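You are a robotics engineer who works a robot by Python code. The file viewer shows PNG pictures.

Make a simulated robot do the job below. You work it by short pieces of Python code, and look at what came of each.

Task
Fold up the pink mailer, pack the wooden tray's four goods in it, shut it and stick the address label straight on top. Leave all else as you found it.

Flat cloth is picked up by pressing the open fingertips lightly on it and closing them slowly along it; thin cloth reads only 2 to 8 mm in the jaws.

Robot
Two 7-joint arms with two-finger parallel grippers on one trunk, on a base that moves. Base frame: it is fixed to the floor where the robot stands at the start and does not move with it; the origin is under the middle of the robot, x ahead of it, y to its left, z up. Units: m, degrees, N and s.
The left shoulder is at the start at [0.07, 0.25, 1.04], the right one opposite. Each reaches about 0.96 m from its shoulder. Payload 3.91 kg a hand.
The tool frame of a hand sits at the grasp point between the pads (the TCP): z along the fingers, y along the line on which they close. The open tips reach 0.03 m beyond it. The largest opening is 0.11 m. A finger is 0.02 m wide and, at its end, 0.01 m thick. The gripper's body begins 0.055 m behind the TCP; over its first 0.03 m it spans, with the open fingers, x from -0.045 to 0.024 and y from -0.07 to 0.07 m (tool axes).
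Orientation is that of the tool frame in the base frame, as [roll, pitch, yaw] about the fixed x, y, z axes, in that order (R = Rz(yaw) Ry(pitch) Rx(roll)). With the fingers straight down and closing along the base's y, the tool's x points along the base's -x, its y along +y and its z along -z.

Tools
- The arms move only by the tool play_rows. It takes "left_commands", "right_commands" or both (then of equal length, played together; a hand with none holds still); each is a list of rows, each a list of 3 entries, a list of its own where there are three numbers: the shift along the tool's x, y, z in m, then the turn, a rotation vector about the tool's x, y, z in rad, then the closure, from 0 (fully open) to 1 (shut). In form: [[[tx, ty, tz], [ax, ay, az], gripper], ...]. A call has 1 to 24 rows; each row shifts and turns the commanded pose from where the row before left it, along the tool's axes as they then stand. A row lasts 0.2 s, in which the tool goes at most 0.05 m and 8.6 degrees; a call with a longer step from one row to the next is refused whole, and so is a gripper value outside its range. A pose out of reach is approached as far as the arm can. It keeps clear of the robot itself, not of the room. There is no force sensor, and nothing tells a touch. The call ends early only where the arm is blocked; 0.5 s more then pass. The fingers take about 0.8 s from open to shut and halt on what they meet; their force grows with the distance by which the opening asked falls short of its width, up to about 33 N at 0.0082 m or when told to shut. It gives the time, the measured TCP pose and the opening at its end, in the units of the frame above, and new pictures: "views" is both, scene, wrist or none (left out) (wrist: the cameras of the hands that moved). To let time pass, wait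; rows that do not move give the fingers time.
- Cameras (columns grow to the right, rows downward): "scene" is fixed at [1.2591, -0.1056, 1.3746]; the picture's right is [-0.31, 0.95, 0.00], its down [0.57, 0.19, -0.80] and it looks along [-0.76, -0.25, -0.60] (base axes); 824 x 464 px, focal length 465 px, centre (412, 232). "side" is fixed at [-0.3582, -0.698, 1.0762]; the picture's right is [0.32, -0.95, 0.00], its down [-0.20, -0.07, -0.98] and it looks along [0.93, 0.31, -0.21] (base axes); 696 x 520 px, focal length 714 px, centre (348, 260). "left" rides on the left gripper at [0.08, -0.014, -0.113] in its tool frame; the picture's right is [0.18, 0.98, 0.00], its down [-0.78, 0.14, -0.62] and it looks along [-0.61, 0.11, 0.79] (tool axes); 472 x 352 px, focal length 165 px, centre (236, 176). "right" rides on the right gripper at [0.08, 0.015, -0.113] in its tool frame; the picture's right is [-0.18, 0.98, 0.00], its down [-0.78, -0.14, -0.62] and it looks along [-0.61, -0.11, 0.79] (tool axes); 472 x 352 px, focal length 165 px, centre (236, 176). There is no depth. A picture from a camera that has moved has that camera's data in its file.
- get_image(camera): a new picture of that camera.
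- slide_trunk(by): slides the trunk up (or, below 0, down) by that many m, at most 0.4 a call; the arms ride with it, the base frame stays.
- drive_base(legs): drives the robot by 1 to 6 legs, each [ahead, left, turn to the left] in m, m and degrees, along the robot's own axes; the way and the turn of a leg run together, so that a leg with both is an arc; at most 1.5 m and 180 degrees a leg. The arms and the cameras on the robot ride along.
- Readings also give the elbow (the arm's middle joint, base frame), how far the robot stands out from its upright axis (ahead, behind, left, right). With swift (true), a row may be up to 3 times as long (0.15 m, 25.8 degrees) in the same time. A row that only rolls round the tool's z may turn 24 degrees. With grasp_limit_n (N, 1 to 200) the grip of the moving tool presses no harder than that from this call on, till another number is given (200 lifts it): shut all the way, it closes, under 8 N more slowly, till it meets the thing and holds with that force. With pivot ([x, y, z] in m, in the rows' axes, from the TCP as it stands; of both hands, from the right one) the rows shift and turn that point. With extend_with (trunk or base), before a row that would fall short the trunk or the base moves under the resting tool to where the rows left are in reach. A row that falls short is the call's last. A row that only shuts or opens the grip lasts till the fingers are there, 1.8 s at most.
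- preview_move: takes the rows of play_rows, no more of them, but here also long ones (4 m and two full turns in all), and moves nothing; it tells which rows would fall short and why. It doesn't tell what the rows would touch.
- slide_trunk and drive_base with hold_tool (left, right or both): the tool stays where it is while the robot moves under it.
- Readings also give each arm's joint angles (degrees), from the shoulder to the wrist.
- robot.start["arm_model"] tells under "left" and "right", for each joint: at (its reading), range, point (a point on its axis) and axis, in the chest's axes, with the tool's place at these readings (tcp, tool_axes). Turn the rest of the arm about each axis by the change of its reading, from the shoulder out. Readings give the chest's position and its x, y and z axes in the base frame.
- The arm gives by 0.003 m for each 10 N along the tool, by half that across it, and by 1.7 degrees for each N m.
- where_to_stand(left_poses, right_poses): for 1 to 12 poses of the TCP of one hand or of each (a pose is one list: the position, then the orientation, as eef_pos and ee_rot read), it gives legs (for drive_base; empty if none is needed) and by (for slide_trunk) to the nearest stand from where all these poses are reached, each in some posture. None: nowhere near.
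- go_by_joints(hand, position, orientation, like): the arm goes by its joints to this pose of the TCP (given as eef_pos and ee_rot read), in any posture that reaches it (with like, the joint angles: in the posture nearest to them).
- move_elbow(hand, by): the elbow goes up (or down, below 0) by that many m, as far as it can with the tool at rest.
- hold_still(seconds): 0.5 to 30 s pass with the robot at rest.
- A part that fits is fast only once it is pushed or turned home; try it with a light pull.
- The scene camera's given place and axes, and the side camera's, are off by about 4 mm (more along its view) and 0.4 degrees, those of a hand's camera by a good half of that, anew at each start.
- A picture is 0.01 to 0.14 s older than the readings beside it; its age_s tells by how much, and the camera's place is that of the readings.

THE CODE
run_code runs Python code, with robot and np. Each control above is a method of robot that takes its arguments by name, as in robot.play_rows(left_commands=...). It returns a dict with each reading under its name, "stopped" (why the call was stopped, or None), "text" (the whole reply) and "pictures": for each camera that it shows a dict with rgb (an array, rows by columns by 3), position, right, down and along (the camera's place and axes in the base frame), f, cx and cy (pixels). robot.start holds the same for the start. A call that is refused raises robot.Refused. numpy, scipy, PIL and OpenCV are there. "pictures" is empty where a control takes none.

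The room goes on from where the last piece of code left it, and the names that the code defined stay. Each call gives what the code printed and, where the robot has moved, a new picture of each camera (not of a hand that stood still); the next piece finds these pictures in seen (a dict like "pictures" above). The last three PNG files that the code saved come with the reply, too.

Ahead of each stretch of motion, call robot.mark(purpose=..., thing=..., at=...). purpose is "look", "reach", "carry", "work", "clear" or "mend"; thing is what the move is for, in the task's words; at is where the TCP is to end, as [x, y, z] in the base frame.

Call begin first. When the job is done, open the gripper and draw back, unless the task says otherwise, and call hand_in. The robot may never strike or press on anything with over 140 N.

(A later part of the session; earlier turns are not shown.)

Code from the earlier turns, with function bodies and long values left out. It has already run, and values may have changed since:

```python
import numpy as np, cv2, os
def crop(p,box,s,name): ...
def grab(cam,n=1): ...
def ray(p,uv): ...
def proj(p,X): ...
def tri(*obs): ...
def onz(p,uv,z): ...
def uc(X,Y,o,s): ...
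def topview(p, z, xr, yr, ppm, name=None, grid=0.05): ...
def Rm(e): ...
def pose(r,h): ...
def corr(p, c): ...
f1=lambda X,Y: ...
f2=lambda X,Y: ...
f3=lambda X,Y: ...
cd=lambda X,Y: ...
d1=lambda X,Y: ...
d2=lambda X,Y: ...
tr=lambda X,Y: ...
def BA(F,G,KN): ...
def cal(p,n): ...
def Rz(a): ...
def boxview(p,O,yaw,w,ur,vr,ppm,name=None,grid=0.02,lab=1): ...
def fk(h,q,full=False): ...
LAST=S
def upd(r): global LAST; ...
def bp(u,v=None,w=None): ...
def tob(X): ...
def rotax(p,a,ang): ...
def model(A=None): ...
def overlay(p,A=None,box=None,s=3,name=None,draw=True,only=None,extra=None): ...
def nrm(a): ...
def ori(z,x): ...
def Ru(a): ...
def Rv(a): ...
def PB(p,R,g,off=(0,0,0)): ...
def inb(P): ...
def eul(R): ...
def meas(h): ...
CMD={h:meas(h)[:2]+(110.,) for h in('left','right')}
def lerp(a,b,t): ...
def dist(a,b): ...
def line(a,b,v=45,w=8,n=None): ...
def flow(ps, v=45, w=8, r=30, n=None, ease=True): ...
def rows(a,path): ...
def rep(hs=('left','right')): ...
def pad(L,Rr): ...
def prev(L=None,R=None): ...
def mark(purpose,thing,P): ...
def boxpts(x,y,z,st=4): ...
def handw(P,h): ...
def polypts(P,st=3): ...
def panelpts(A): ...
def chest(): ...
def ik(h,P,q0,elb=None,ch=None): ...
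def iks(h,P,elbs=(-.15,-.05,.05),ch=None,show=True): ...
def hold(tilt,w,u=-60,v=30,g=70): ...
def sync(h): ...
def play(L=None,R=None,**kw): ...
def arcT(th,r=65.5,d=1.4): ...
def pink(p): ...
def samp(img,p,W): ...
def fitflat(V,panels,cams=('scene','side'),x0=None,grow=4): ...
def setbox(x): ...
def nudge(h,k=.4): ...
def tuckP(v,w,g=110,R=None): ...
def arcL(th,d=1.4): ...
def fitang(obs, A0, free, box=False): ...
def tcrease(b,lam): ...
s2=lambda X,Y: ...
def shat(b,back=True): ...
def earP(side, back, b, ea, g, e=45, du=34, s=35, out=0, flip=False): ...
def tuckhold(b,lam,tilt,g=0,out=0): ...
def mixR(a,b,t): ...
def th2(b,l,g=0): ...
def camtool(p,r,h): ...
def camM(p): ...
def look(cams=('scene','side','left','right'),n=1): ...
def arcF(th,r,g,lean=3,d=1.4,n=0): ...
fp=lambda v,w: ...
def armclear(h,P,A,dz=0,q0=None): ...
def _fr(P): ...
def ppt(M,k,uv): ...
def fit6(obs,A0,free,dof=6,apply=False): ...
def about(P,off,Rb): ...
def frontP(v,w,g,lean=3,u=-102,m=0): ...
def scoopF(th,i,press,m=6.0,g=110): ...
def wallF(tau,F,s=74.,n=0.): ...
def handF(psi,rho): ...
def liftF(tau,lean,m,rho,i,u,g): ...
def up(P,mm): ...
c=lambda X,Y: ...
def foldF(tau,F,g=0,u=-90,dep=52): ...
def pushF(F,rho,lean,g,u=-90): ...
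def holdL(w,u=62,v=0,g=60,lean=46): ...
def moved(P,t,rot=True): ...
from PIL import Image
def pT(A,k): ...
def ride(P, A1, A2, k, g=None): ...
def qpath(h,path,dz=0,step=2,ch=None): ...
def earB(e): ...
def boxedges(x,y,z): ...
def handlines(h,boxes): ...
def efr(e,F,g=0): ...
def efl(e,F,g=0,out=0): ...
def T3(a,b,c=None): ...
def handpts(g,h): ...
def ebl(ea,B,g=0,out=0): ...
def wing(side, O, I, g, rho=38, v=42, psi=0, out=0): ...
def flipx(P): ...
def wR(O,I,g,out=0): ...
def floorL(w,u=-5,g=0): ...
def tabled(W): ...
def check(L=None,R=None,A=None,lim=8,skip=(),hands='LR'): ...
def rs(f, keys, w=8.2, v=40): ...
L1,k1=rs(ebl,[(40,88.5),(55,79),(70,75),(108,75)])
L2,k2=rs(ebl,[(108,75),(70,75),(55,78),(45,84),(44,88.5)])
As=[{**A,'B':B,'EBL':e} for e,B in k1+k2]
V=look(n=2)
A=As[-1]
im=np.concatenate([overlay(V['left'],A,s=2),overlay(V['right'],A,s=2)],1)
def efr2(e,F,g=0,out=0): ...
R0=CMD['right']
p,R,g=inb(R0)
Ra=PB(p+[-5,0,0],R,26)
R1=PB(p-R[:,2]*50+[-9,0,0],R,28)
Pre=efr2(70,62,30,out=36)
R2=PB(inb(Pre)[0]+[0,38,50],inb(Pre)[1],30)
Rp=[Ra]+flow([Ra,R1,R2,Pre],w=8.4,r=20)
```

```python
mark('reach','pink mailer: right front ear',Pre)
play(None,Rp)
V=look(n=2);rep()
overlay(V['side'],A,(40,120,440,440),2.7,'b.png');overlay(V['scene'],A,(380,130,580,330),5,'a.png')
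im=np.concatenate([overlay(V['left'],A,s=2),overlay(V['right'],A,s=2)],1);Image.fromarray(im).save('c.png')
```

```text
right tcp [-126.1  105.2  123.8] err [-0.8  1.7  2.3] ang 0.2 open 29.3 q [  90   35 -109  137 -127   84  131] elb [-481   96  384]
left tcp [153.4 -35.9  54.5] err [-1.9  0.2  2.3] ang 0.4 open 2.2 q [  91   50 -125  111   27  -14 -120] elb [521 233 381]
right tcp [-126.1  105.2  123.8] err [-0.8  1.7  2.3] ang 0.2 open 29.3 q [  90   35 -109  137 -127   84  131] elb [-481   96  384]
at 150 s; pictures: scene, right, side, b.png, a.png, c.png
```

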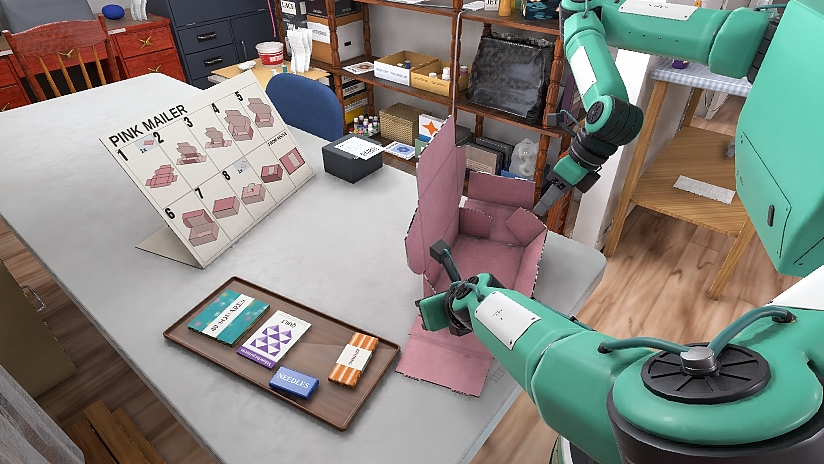

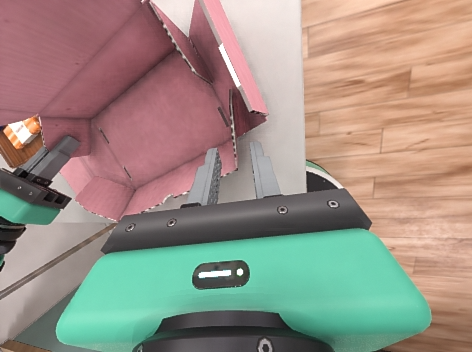

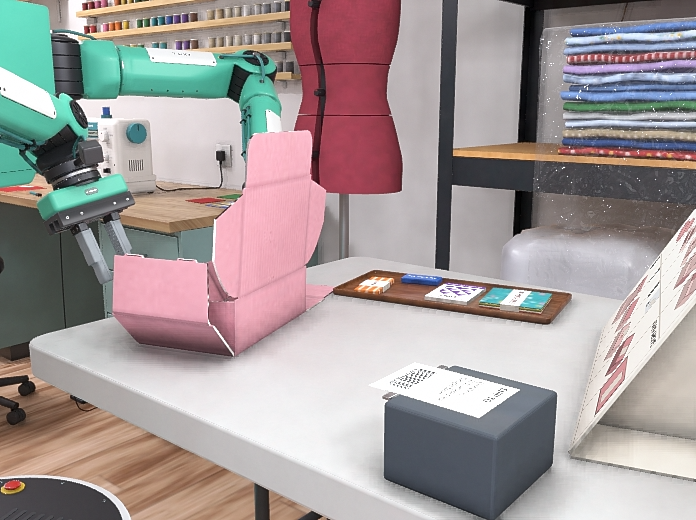

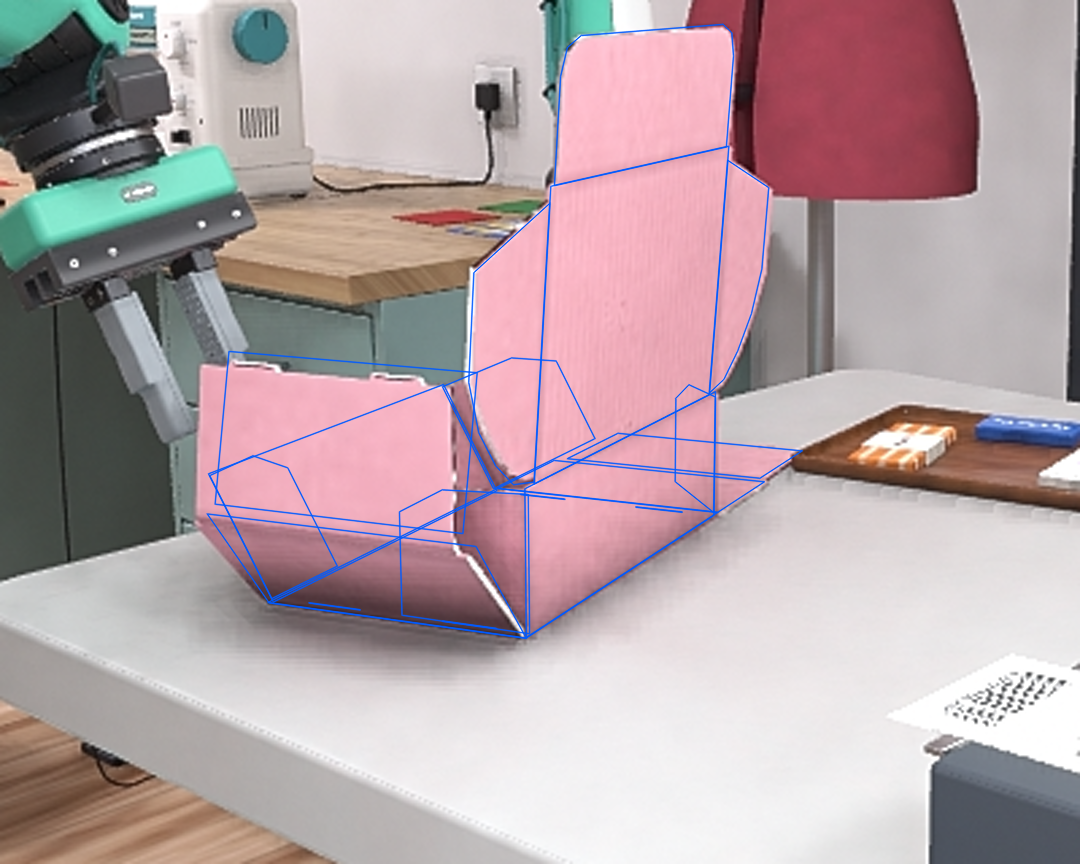

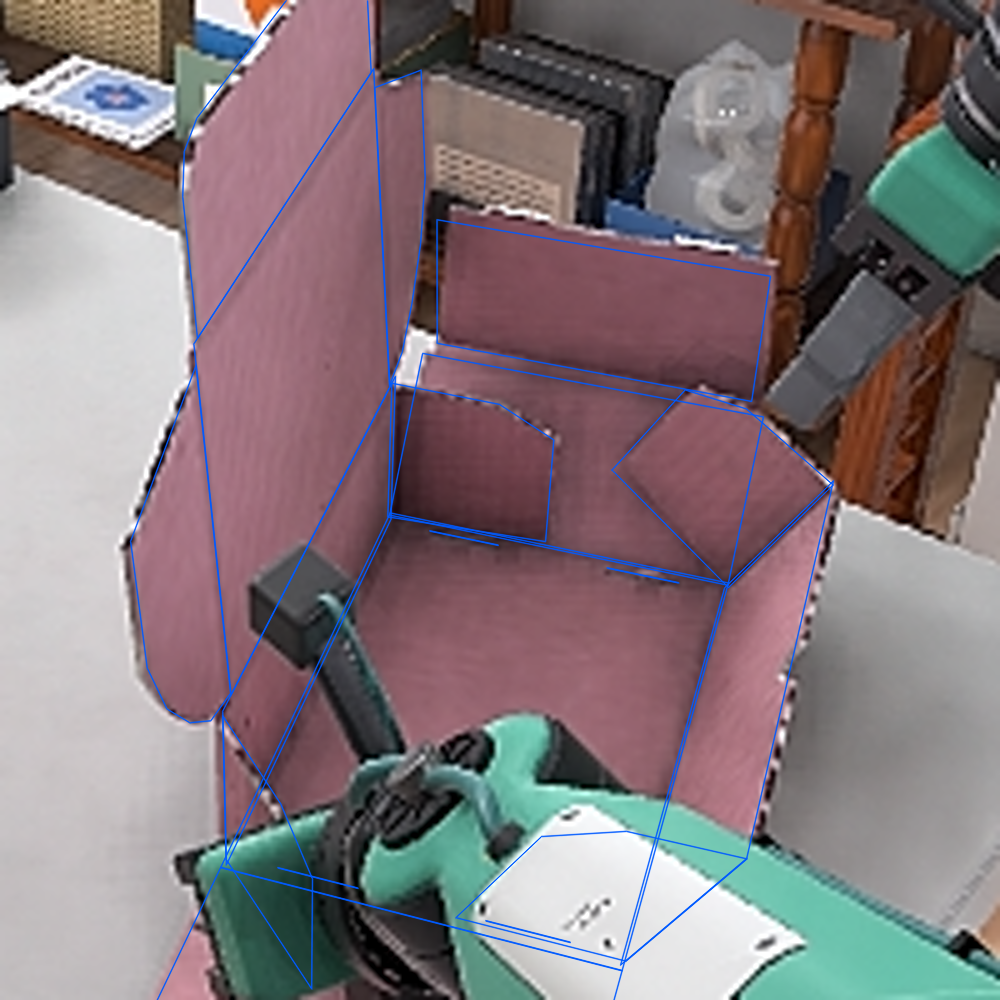

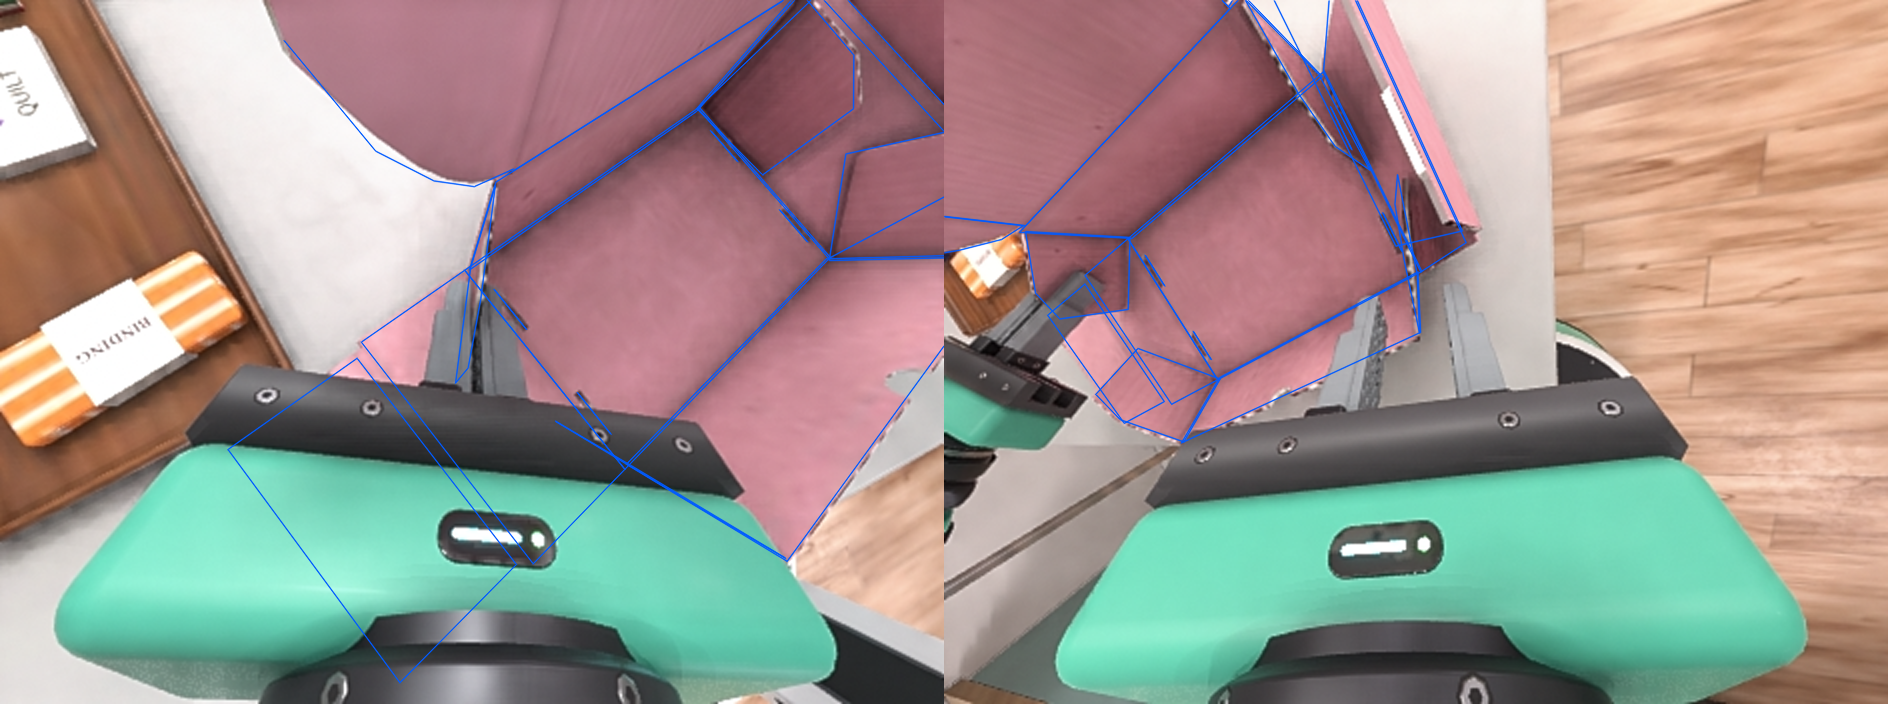

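```python
A.update(OR=48,IR=45,EFR=69,F=61.5)
Rp=line(CMD['right'],efr2(69,61.5,16),n=2)+[efr2(69,61.5,0)]
mark('reach','pink mailer: right front ear',Rp[-1])
if play(None,Rp) and LAST['right_opening']>.001:
    Rp,ks=rs(efr2,[(69,61.5),(82,70),(89,81),(90,90.5)],w=7)
    check(None,Rp,[{**A,'EFR':e,'F':F} for e,F in ks],lim=15,skip=('EFR','EBL'))
    mark('work','pink mailer: front wall',Rp[-1])
    play(None,Rp)
V=look(n=2);rep();A.update(F=89,EFR=90)
overlay(V['side'],A,(40,120,440,440),2.7,'b.png');overlay(V['scene'],A,(380,150,580,370),4.5,'a.png')
im=np.concatenate([overlay(V['left'],A,s=2),overlay(V['right'],A,s=2)],1);Image.fromarray(im).save('c.png')
```

```text
right tcp [-126.4   91.    90.2] err [-1.4  1.3  1.7] ang 0.5 open 2.2 q [  88   35 -111  134 -132   81  131] elb [-480   96  366]
clear: {'L-R': (198.2, 5), 'L.body/EFL': (11.7, 0), 'R.body/IR': (3.3, 5)}
right tcp [-113.1   42.5   85.8] err [0.4 0.3 1.5] ang 0.3 open 2.1 q [  91   32 -108  112  -91   74   83] elb [-466   87  383]
left tcp [154.3 -35.8  55.2] err [-0.9  0.4  3. ] ang 0.1 open 2.2 q [  93   50 -127  111   28  -14 -121] elb [521 236 384]
right tcp [-113.1   42.5   85.8] err [0.4 0.3 1.5] ang 0.3 open 2.1 q [  91   32 -108  112  -91   74   83] elb [-466   87  383]
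at 153 s; pictures: scene, right, side, b.png, a.png, c.png
```

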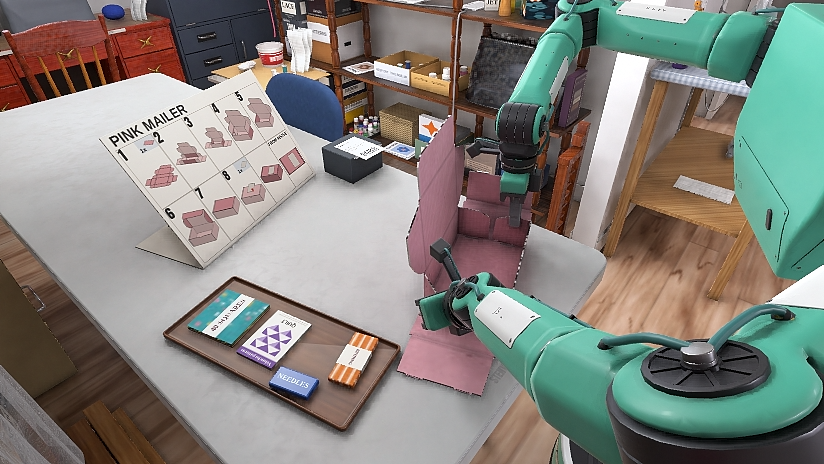

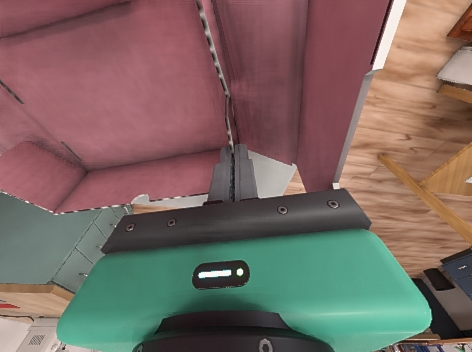

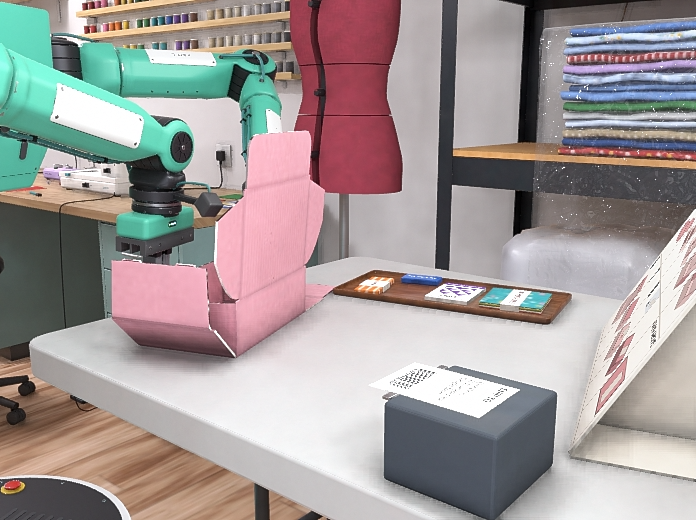

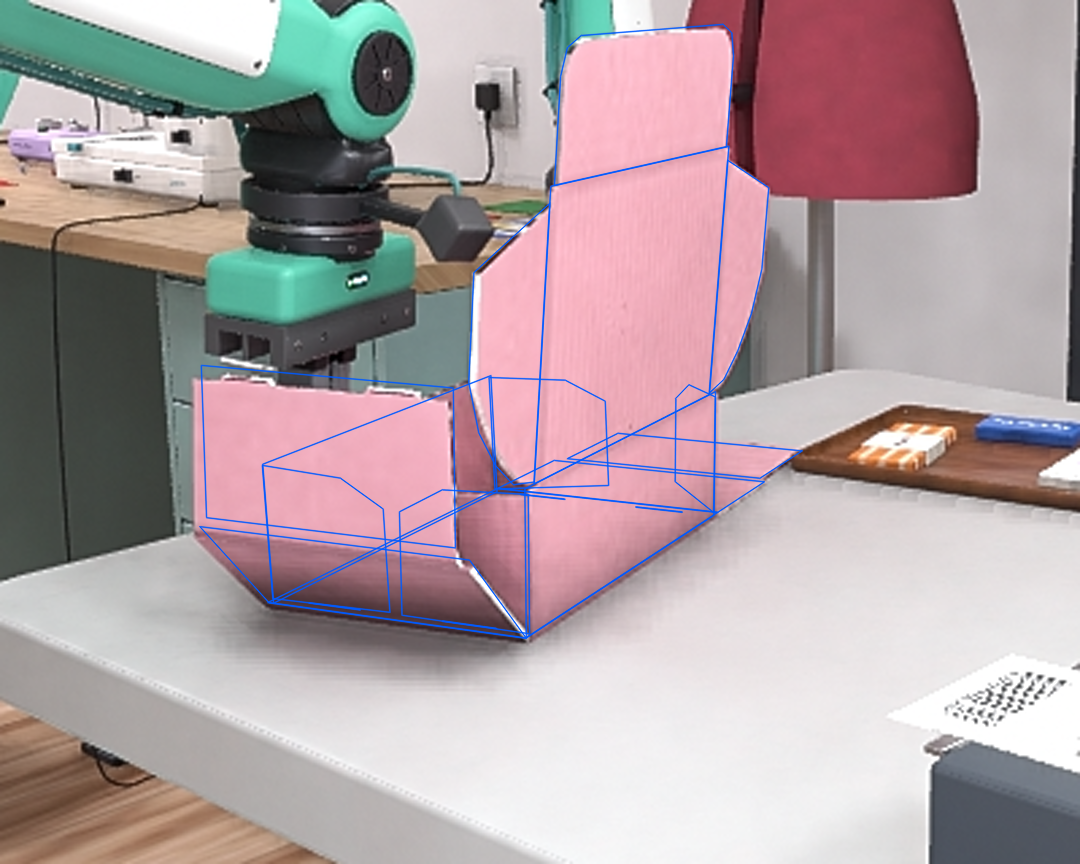

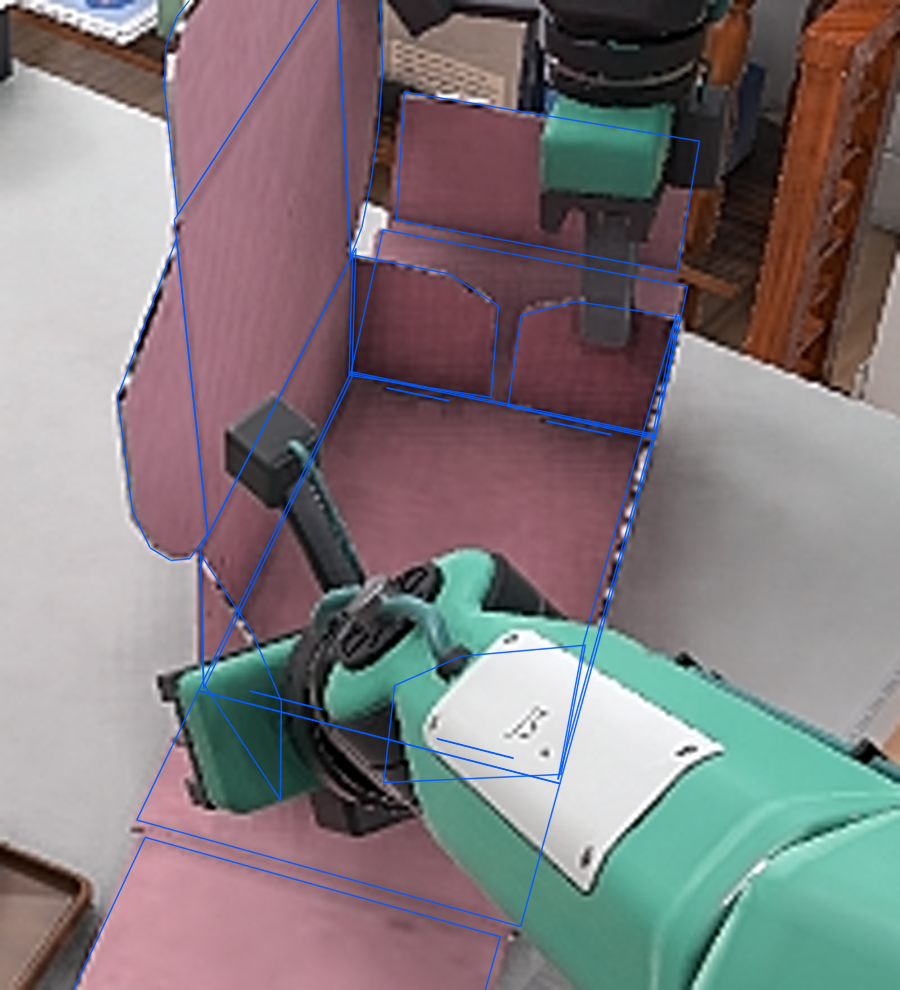

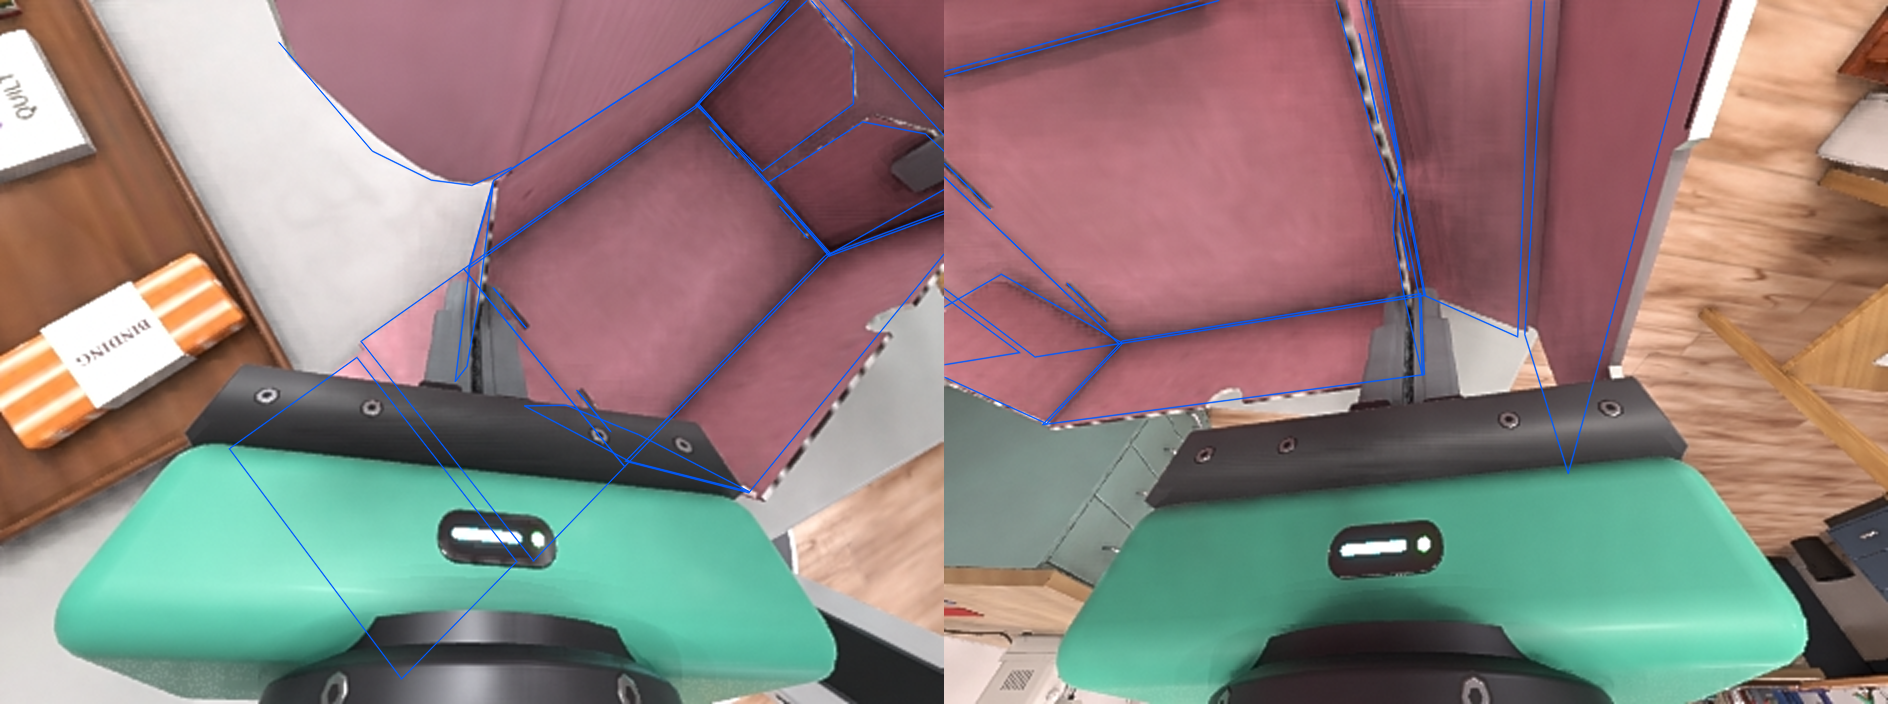

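```python
Lp=[ebl(50,87.7),ebl(58,87.5),ebl(66,88),ebl(66,89.5),ebl(66,90.7)]
A.update(OR=44,IR=47,F=88,EBL=66,B=90)
check(Lp,None,A,lim=12,skip=('EBL',),hands='L');prev(Lp,None)
mark('work','pink mailer: hold the front and back walls upright',Lp[-1])
play(Lp,None)
V=look(n=3);rep()
p,R,g=inb(meas('left'));print('rail edge',np.round(p+R@[-22,0,-55],1),np.round(p+R@[-22,35,-55],1))
overlay(V['side'],A,(40,120,440,440),2.7,'b.png');overlay(V['scene'],A,(380,150,580,370),4.5,'a.png')
im=np.concatenate([overlay(V['left'],A,s=2),overlay(V['right'],A,s=2)],1);Image.fromarray(im).save('c.png')
```

```text
clear: {'L-R': (159.8, 2), 'L.body/EFL': (0.4, 3), 'L.f+/EFL': (6.0, 4), 'L.f-/EFL': (10.9, 4)}
preview: every row is in reach
left tcp [137.9 -22.   52.8] err [ 0.8 -0.6  2.3] ang 1.0 open 2.2 q [  77   50 -110  120   14  -45 -101] elb [515 237 316]
left tcp [137.9 -22.   52.8] err [ 0.8 -0.6  2.3] ang 1.0 open 2.2 q [  77   50 -110  120   14  -45 -101] elb [515 237 316]
right tcp [-113.5   43.1   86.2] err [0.  0.9 1.9] ang 0.2 open 2.1 q [  91   32 -108  112  -91   74   83] elb [-464   89  382]
rail edge [160.9  29.3  71.5] [128.9  43.6  71.6]
at 155 s; pictures: scene, left, side, b.png, a.png, c.png
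```

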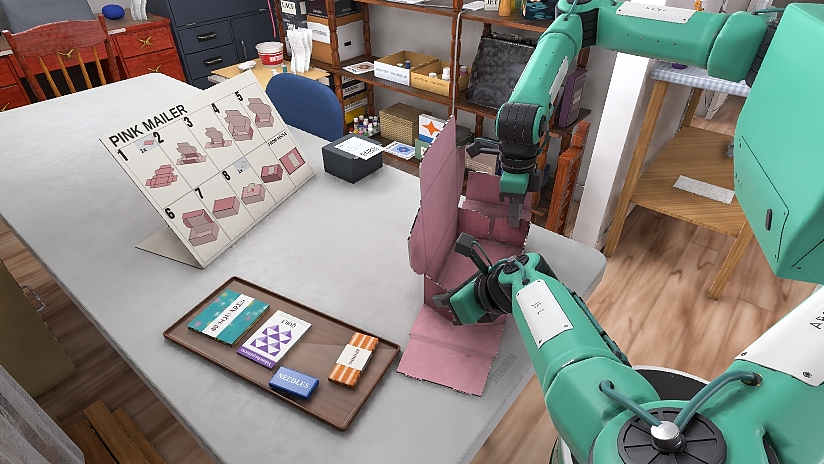

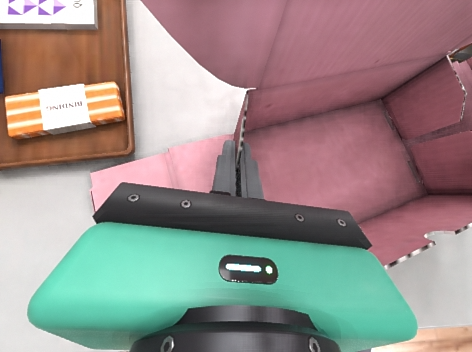

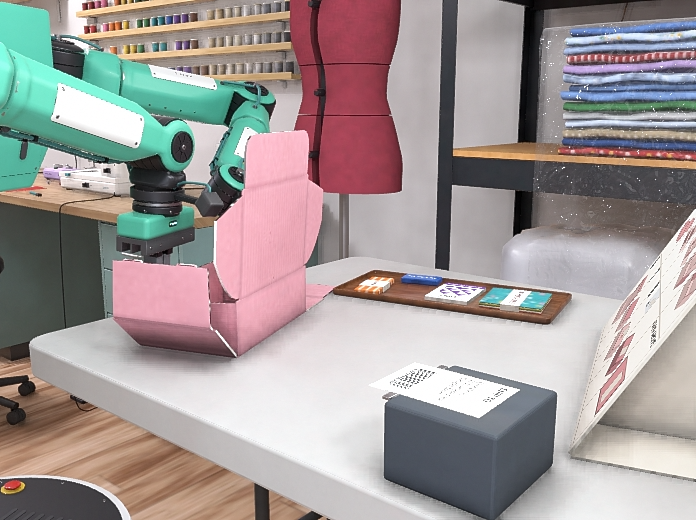

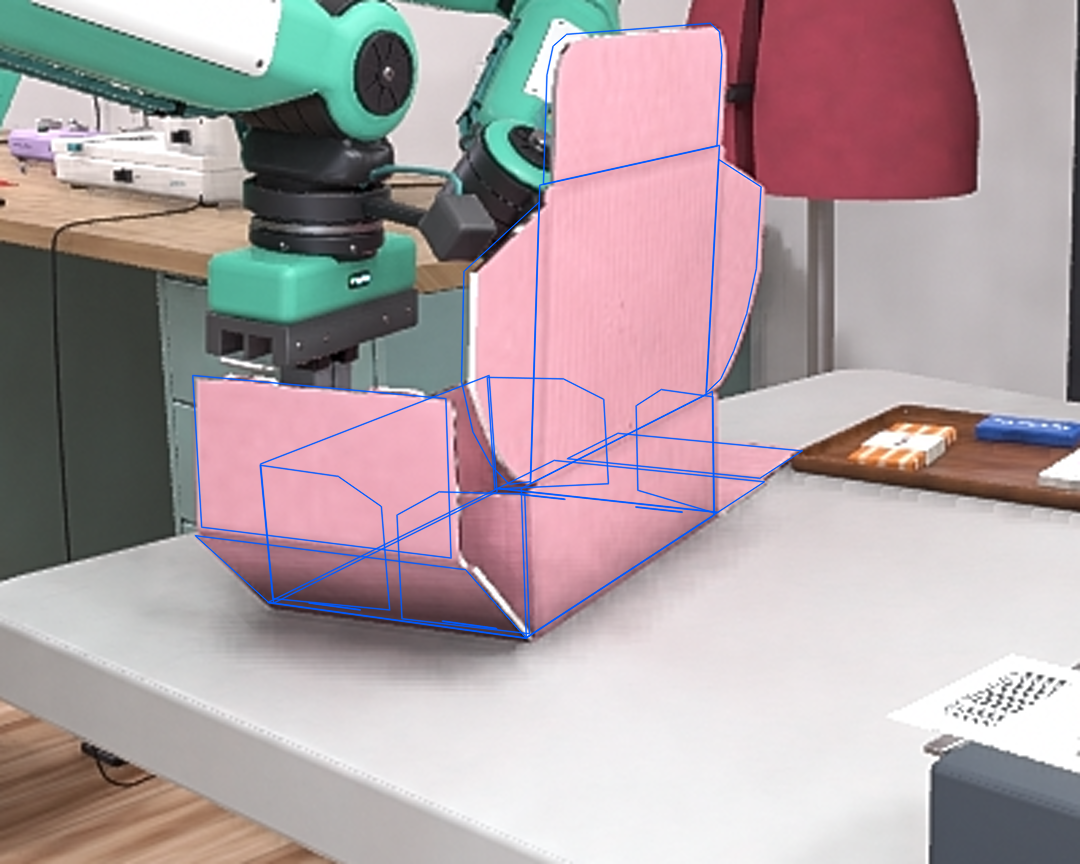

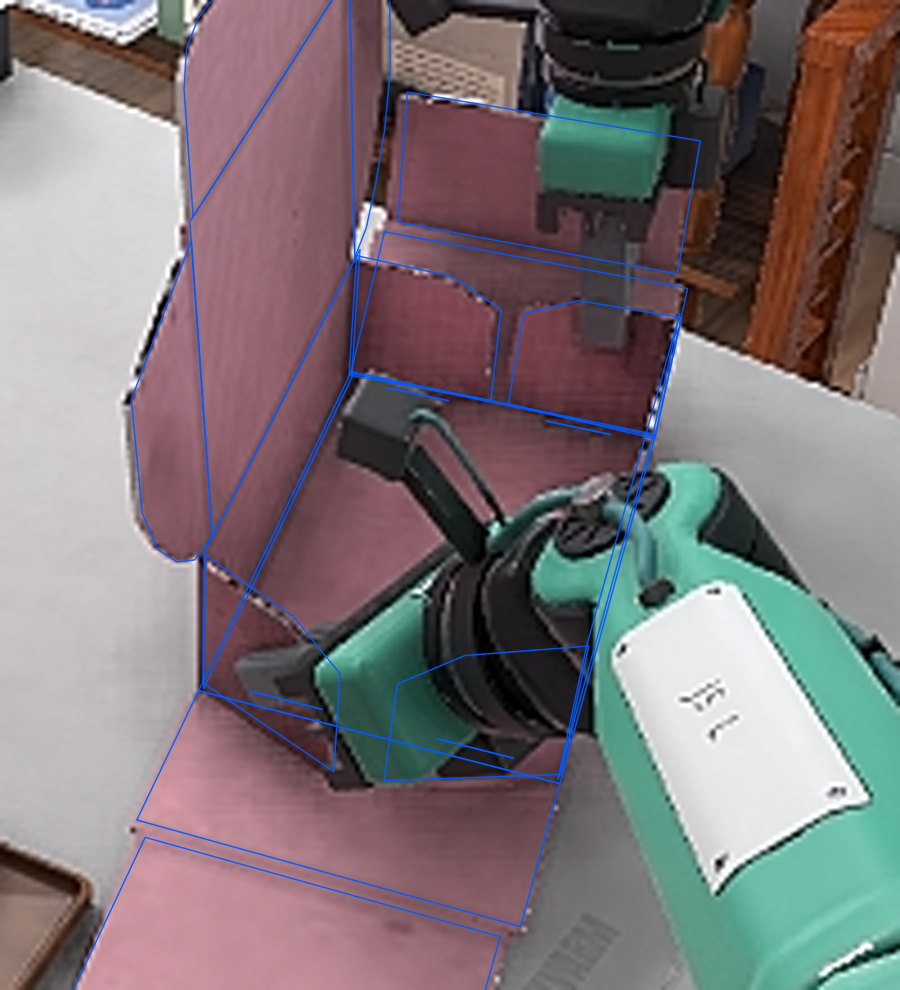

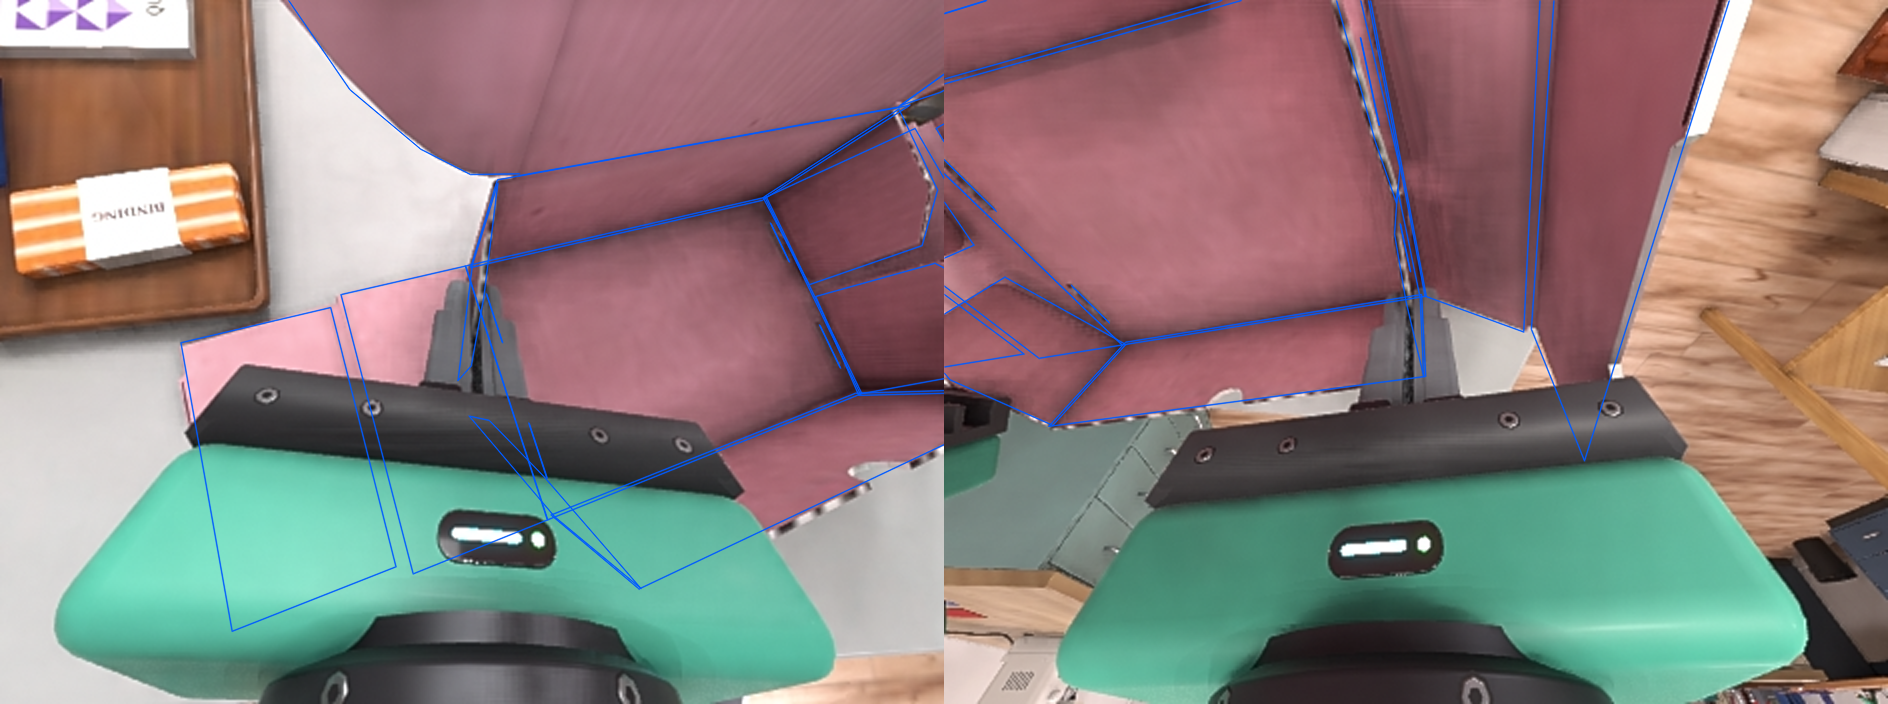

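```python
from scipy.optimize import minimize
def chain(q,Lo=75,Ls=7,Li=73.6):
    a=np.radians(np.cumsum(q));d=np.stack([-np.cos(a),np.sin(a)],1)
    return np.vstack([[0,0],np.cumsum(d*np.array([Lo,Ls,Li])[:,None],0)]),d
def rects(h):
    x,y,lam,g=h;l=np.radians(lam);a=np.array([np.sin(l),-np.cos(l)]);b=np.array([np.cos(l),np.sin(l)]);P=np.array([x,y])
    return P,a,b,[(-10,0,-70,0),(-14,0,-70,-26),(g,g+10,-70,0),(g,g+14,-70,-26),(g/2-55,g/2+55,-120,-69),(g/2-16,g/2+16,-120,-60)]
def sdr(pts,P,a,b,r):
    X=(pts-P)@b;Y=(pts-P)@a;dx=np.maximum(r[0]-X,X-r[1]);dy=np.maximum(r[2]-Y,Y-r[3])
    return np.where((dx>0)|(dy>0),np.hypot(np.maximum(dx,0),np.maximum(dy,0)),np.maximum(dx,dy))
def wallpts(q):
    J,d=chain(q);return np.vstack([J[i]+(J[i+1]-J[i])*np.linspace(0,1,n)[:,None] for i,n in((0,150),(1,14),(2,150))]),J
def pens(q,h):
    pts,J=wallpts(q);P,a,b,RS=rects(h)
    pe=[max(0,1.35-sdr(pts,P,a,b,r).min()) for r in RS]
    pe.append(max(0,1.35-sdr(pts,np.zeros(2),np.array([0,1.]),np.array([1.,0]),(1.9,4.6,2,72.5))[8:].min()))
    return np.array(pe)
def simroll(path,k=(.17,1.0,.17),q0=(44,0,47),f=.03,show=True):
    q=np.array(q0,float);r=q.copy();k=np.array(k);out=[]
    for h in path:
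        qp=q.copy()
        def En(x): 
            return (.5*k*np.radians(x-r)**2).sum()*1000+f*1000*np.radians(np.sqrt((x-qp)**2+.01)).sum()+2.5*(pens(x,h)**2).sum()+5*(np.maximum(x-135,0)**2).sum()
        q=minimize(En,q,method='Nelder-Mead',options=dict(xatol=.02,fatol=1e-3,initial_simplex=q+np.vstack([np.zeros(3),np.eye(3)*.6]))).x
        if q[1]>20 and k[1]>.5: k=k.copy();k[1]=.17
        out.append((q.copy(),pens(q,h)*5))
    return out
def dense(keys,n=12):
    keys=np.array(keys,float);t=np.linspace(0,len(keys)-1,n*(len(keys)-1)+1);return np.stack([np.interp(t,np.arange(len(keys)),keys[:,j]) for j in range(keys.shape[1])],1)
def drawroll(keys,outs,name,n=12):
    tiles=[]
    for i in range(len(keys)):
        im=np.full((330,380,3),255,np.uint8);T=lambda p:tuple(np.round([(p[0]+150)*1.5,320-p[1]*1.6]).astype(int).tolist())
        P,a,b,RS=rects(keys[i])
        for r in RS:
            c=[P+b*r[0]+a*r[2],P+b*r[1]+a*r[2],P+b*r[1]+a*r[3],P+b*r[0]+a*r[3]];cv2.polylines(im,[np.array([T(x) for x in c])],True,(90,90,90),1)
        cv2.line(im,T((-150,-1)),T((100,-1)),(0,0,0),1);cv2.line(im,T((3,2)),T((3,72)),(0,160,0),2)
        for o,col in zip(outs,[(255,0,0),(0,0,255),(200,120,0)]):
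            J,_=chain(o[i*n][0]);cv2.polylines(im,[np.array([T(x) for x in J])],False,col,2)
        tiles.append(im)
    while len(tiles)%4: tiles.append(tiles[0]*0+255)
    Image.fromarray(np.vstack([np.hstack(tiles[i:i+4]) for i in range(0,len(tiles),4)])).save(name)
KEYS=[(-130,62,38,70),(-90,68,38,70),(-55,68,38,70),(-25,62,38,70),(-3,54,36,68),(-2,52,22,58),(-2,48,8,52),(-2,40,0,42),(-2,30,0,26),(-1.4,24,0,11)]
path=dense(KEYS);outs=[simroll(path),simroll(path,k=(.17,.17,.17),q0=(44,23,24))]
for i in range(len(KEYS)): print(KEYS[i],*[(np.round(o[i*12][0]).astype(int).tolist(),np.round(o[i*12][1],1).tolist()) for o in outs])
drawroll(KEYS,outs,'a.png')
```

```text
(-130, 62, 38, 70) ([44, 0, 47], [0, 0, 0, 0, 0, 0, 0]) ([44, 23, 24], [0, 0, 0, 0, 0, 0, 0])
(-90, 68, 38, 70) ([59, 1, 49], [0.0, 0.0, 0.7, 0.0, 0.0, 0.0, 0.0]) ([57, 26, 26], [0.0, 0.0, 0.7, 0.0, 0.0, 0.0, 0.0])
(-55, 68, 38, 70) ([72, 2, 58], [0.0, 0.0, 1.2, 0.0, 0.0, 0.0, 0.0]) ([66, 34, 33], [0.0, 0.0, 1.0, 0.0, 0.0, 0.0, 0.0])
(-25, 62, 38, 70) ([81, 4, 66], [0.0, 0.0, 1.8, 0.0, 0.0, 0.0, 0.0]) ([70, 42, 40], [0.0, 0.0, 1.3, 0.0, 0.0, 0.0, 0.0])
(-3, 54, 36, 68) ([88, 6, 75], [1.3, 0.0, 1.2, 0.0, 0.0, 0.0, 0.0]) ([88, 39, 40], [2.7, 0.0, 0.3, 0.0, 0.0, 0.0, 0.0])
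(-2, 52, 22, 58) ([90, 8, 92], [0.0, 0.0, 3.3, 0.0, 0.0, 0.0, 0.0]) ([89, 50, 49], [1.3, 0.0, 2.2, 0.0, 0.0, 0.0, 0.0])
(-2, 48, 8, 52) ([88, 10, 109], [3.0, 0.0, 5.1, 0.0, 0.0, 0.0, 0.0]) ([89, 61, 58], [1.5, 0.0, 2.7, 0.0, 0.0, 0.0, 0.0])
(-2, 40, 0, 42) ([89, 13, 125], [1.5, 1.5, 6.4, 0.0, 0.0, 0.0, 0.0]) ([89, 71, 68], [0.8, 0.8, 3.3, 0.0, 0.0, 0.0, 0.0])
(-2, 30, 0, 26) ([89, 20, 135], [0.4, 0.4, 11.6, 0.0, 0.0, 0.0, 1.0]) ([89, 80, 79], [1.5, 1.5, 4.2, 0.0, 0.0, 0.0, 0.0])
(-1.4, 24, 0, 11) ([90, 61, 115], [1.6, 1.6, 4.2, 0.0, 0.0, 0.0, 0.0]) ([90, 89, 89], [1.6, 1.6, 4.3, 0.0, 0.0, 0.0, 0.0])
at 155 s; pictures: a.png
```

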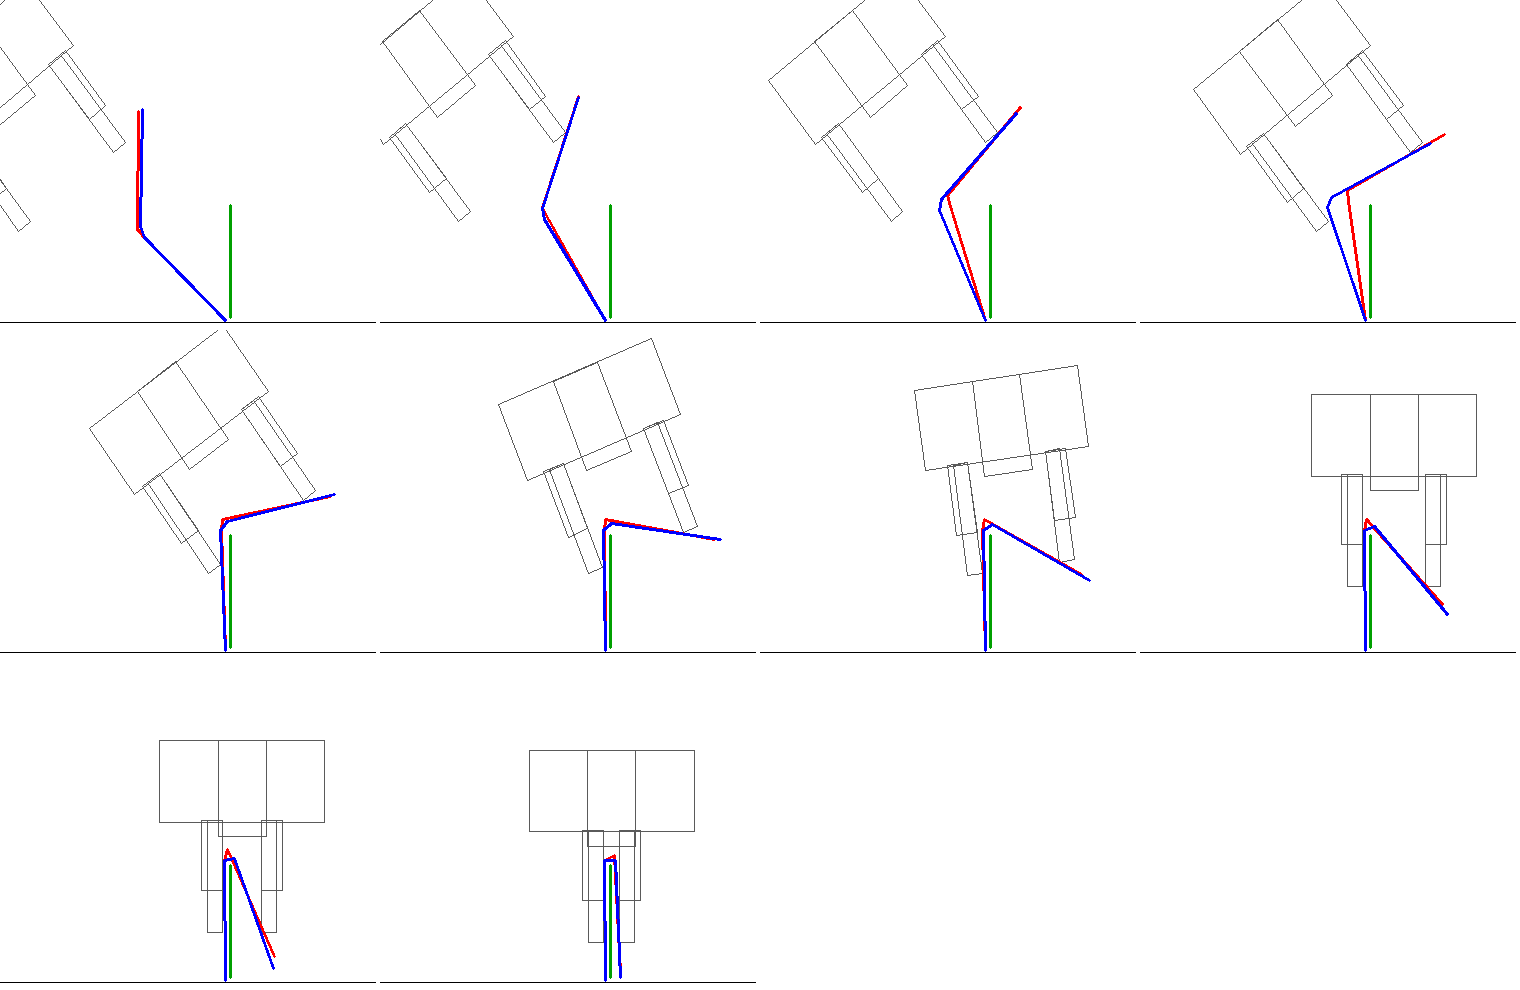

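```python
def rollP(side,x,y,lam,g,psi=28,v=-14):
    l=np.radians(lam);ps=np.radians(psi);s=-side
    a=np.array([s*np.sin(l),0,-np.cos(l)]);b=np.array([s*np.cos(l),0,np.sin(l)]);mv=np.array([0,-1.,0])
    z=a*np.cos(ps)+mv*np.sin(ps);xx=mv*np.cos(ps)-a*np.sin(ps)
    return PB(np.array([side*116.5+s*x,v,y-1.2])+b*max(g,9.7)/2,ori(z,xx),g,off=(-10,0,30))
R0=CMD['right'];Ra=(R0[0],R0[1],16);R1=up((R0[0],R0[1],22),84)
W2=rollP(-1,-118,132,20,56,psi=16,v=12);W3=rollP(-1,-130,66,38,70)
Rp=[Ra]+flow([Ra,R1,W2,W3],w=8.4,r=25);print(len(Rp))
check(None,Rp[2:],A,lim=15,skip=(),hands='R')
K=[rollP(-1,*k) for k in KEYS[1:]]
OI=[(59,50),(70,62),(78,74),(88,80),(90,100),(90,120),(90,139),(90,158),(90,178)]
check(None,K,[{**A,'OR':o,'IR':i} for o,i in OI],lim=20,skip=('IR','OR'),hands='R')
prev(None,Rp[::2]+K);qpath('right',Rp+K)
```

```text
10
clear: {'L-R': (184.2, 0), 'R.f+/IR': (11.0, 2), 'R.f-/IR': (7.0, 5)}
clear: {'L-R': (141.1, 6), 'R.f+/EFR': (4.9, 8), 'R.f+/EBR': (1.2, 8), 'R.box/EFR': (13.8, 8), 'R.f-/EFR': (7.0, 8), 'R.f-/EBR': (8.7, 8)}
preview: every row is in reach
0 [  91   32 -108  111  -91   74   82] err 0.0 [-463   88  382]
2 [ 90  35 -97 113 -88  84  82] err 0.0 [-476   95  382]
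4 [ 90  48 -95 121 -96  75  79] err 0.0 [-555  150  382]
6 [  91   62 -100  126 -105   57   75] err 0.0 [-617  220  383]
8 [  92   67 -114  125 -120   32   84] err 0.0 [-636  251  383]
10 [  92   61 -117  125 -135   28  102] err 0.0 [-616  219  383]
12 [  92   51 -117  124 -145   33  117] err 0.0 [-568  162  382]
14 [  91   40 -115  122 -138   52  111] err 0.0 [-509  115  382]
16 [  91   29 -115  117 -130   72  104] err 0.0 [-439   78  382]
18 [  91   30 -118  117 -132   70  105] err 0.0 [-446   81  382]
at 155 s; pictures: scene, side
```

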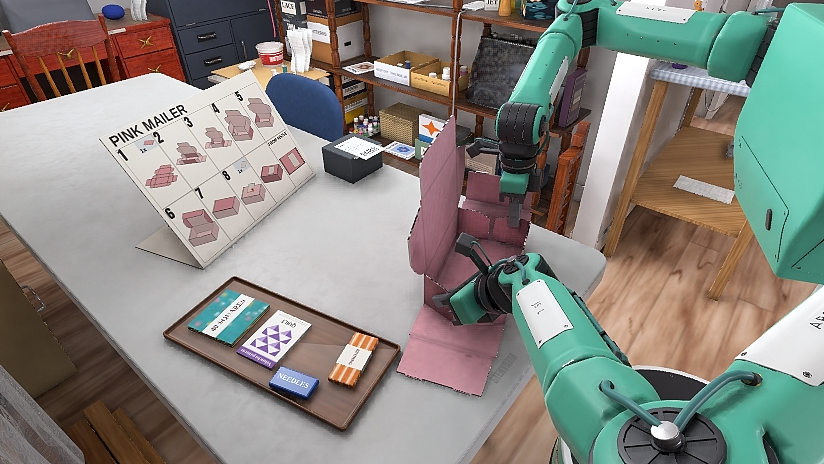

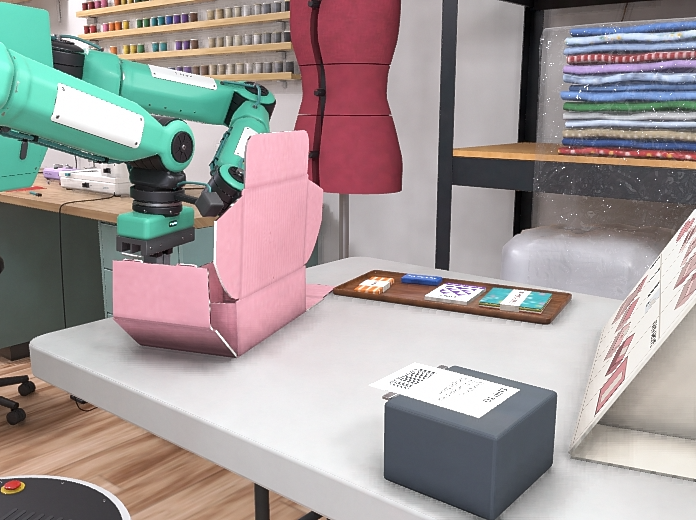

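```python
R1=up((R0[0],R0[1],22),94);W2=rollP(-1,-118,142,20,56,psi=16,v=12)
Rp=flow([Ra,R1,W2,W3],w=8.4,r=25)
mark('reach','pink mailer: right inner wall',W3)
play(None,[Ra])
V=look(n=2);rep()
overlay(V['scene'],A,(380,150,580,370),4.5,'a.png')
im=np.concatenate([overlay(V['left'],A,s=2),overlay(V['right'],A,s=2)],1);Image.fromarray(im).save('c.png')
```

```text
right tcp [-113.3   43.7   84.4] err [0.2 1.5 0.1] ang 0.1 open 15.7 q [  91   32 -108  112  -92   74   83] elb [-464   89  382]
left tcp [138.  -21.9  52.7] err [ 0.9 -0.5  2.2] ang 0.9 open 2.2 q [  77   50 -110  120   13  -45 -101] elb [518 239 318]
right tcp [-113.3   43.7   84.4] err [0.2 1.5 0.1] ang 0.1 open 15.7 q [  91   32 -108  112  -92   74   83] elb [-464   89  382]
at 156 s; pictures: scene, right, side, a.png, c.png
```

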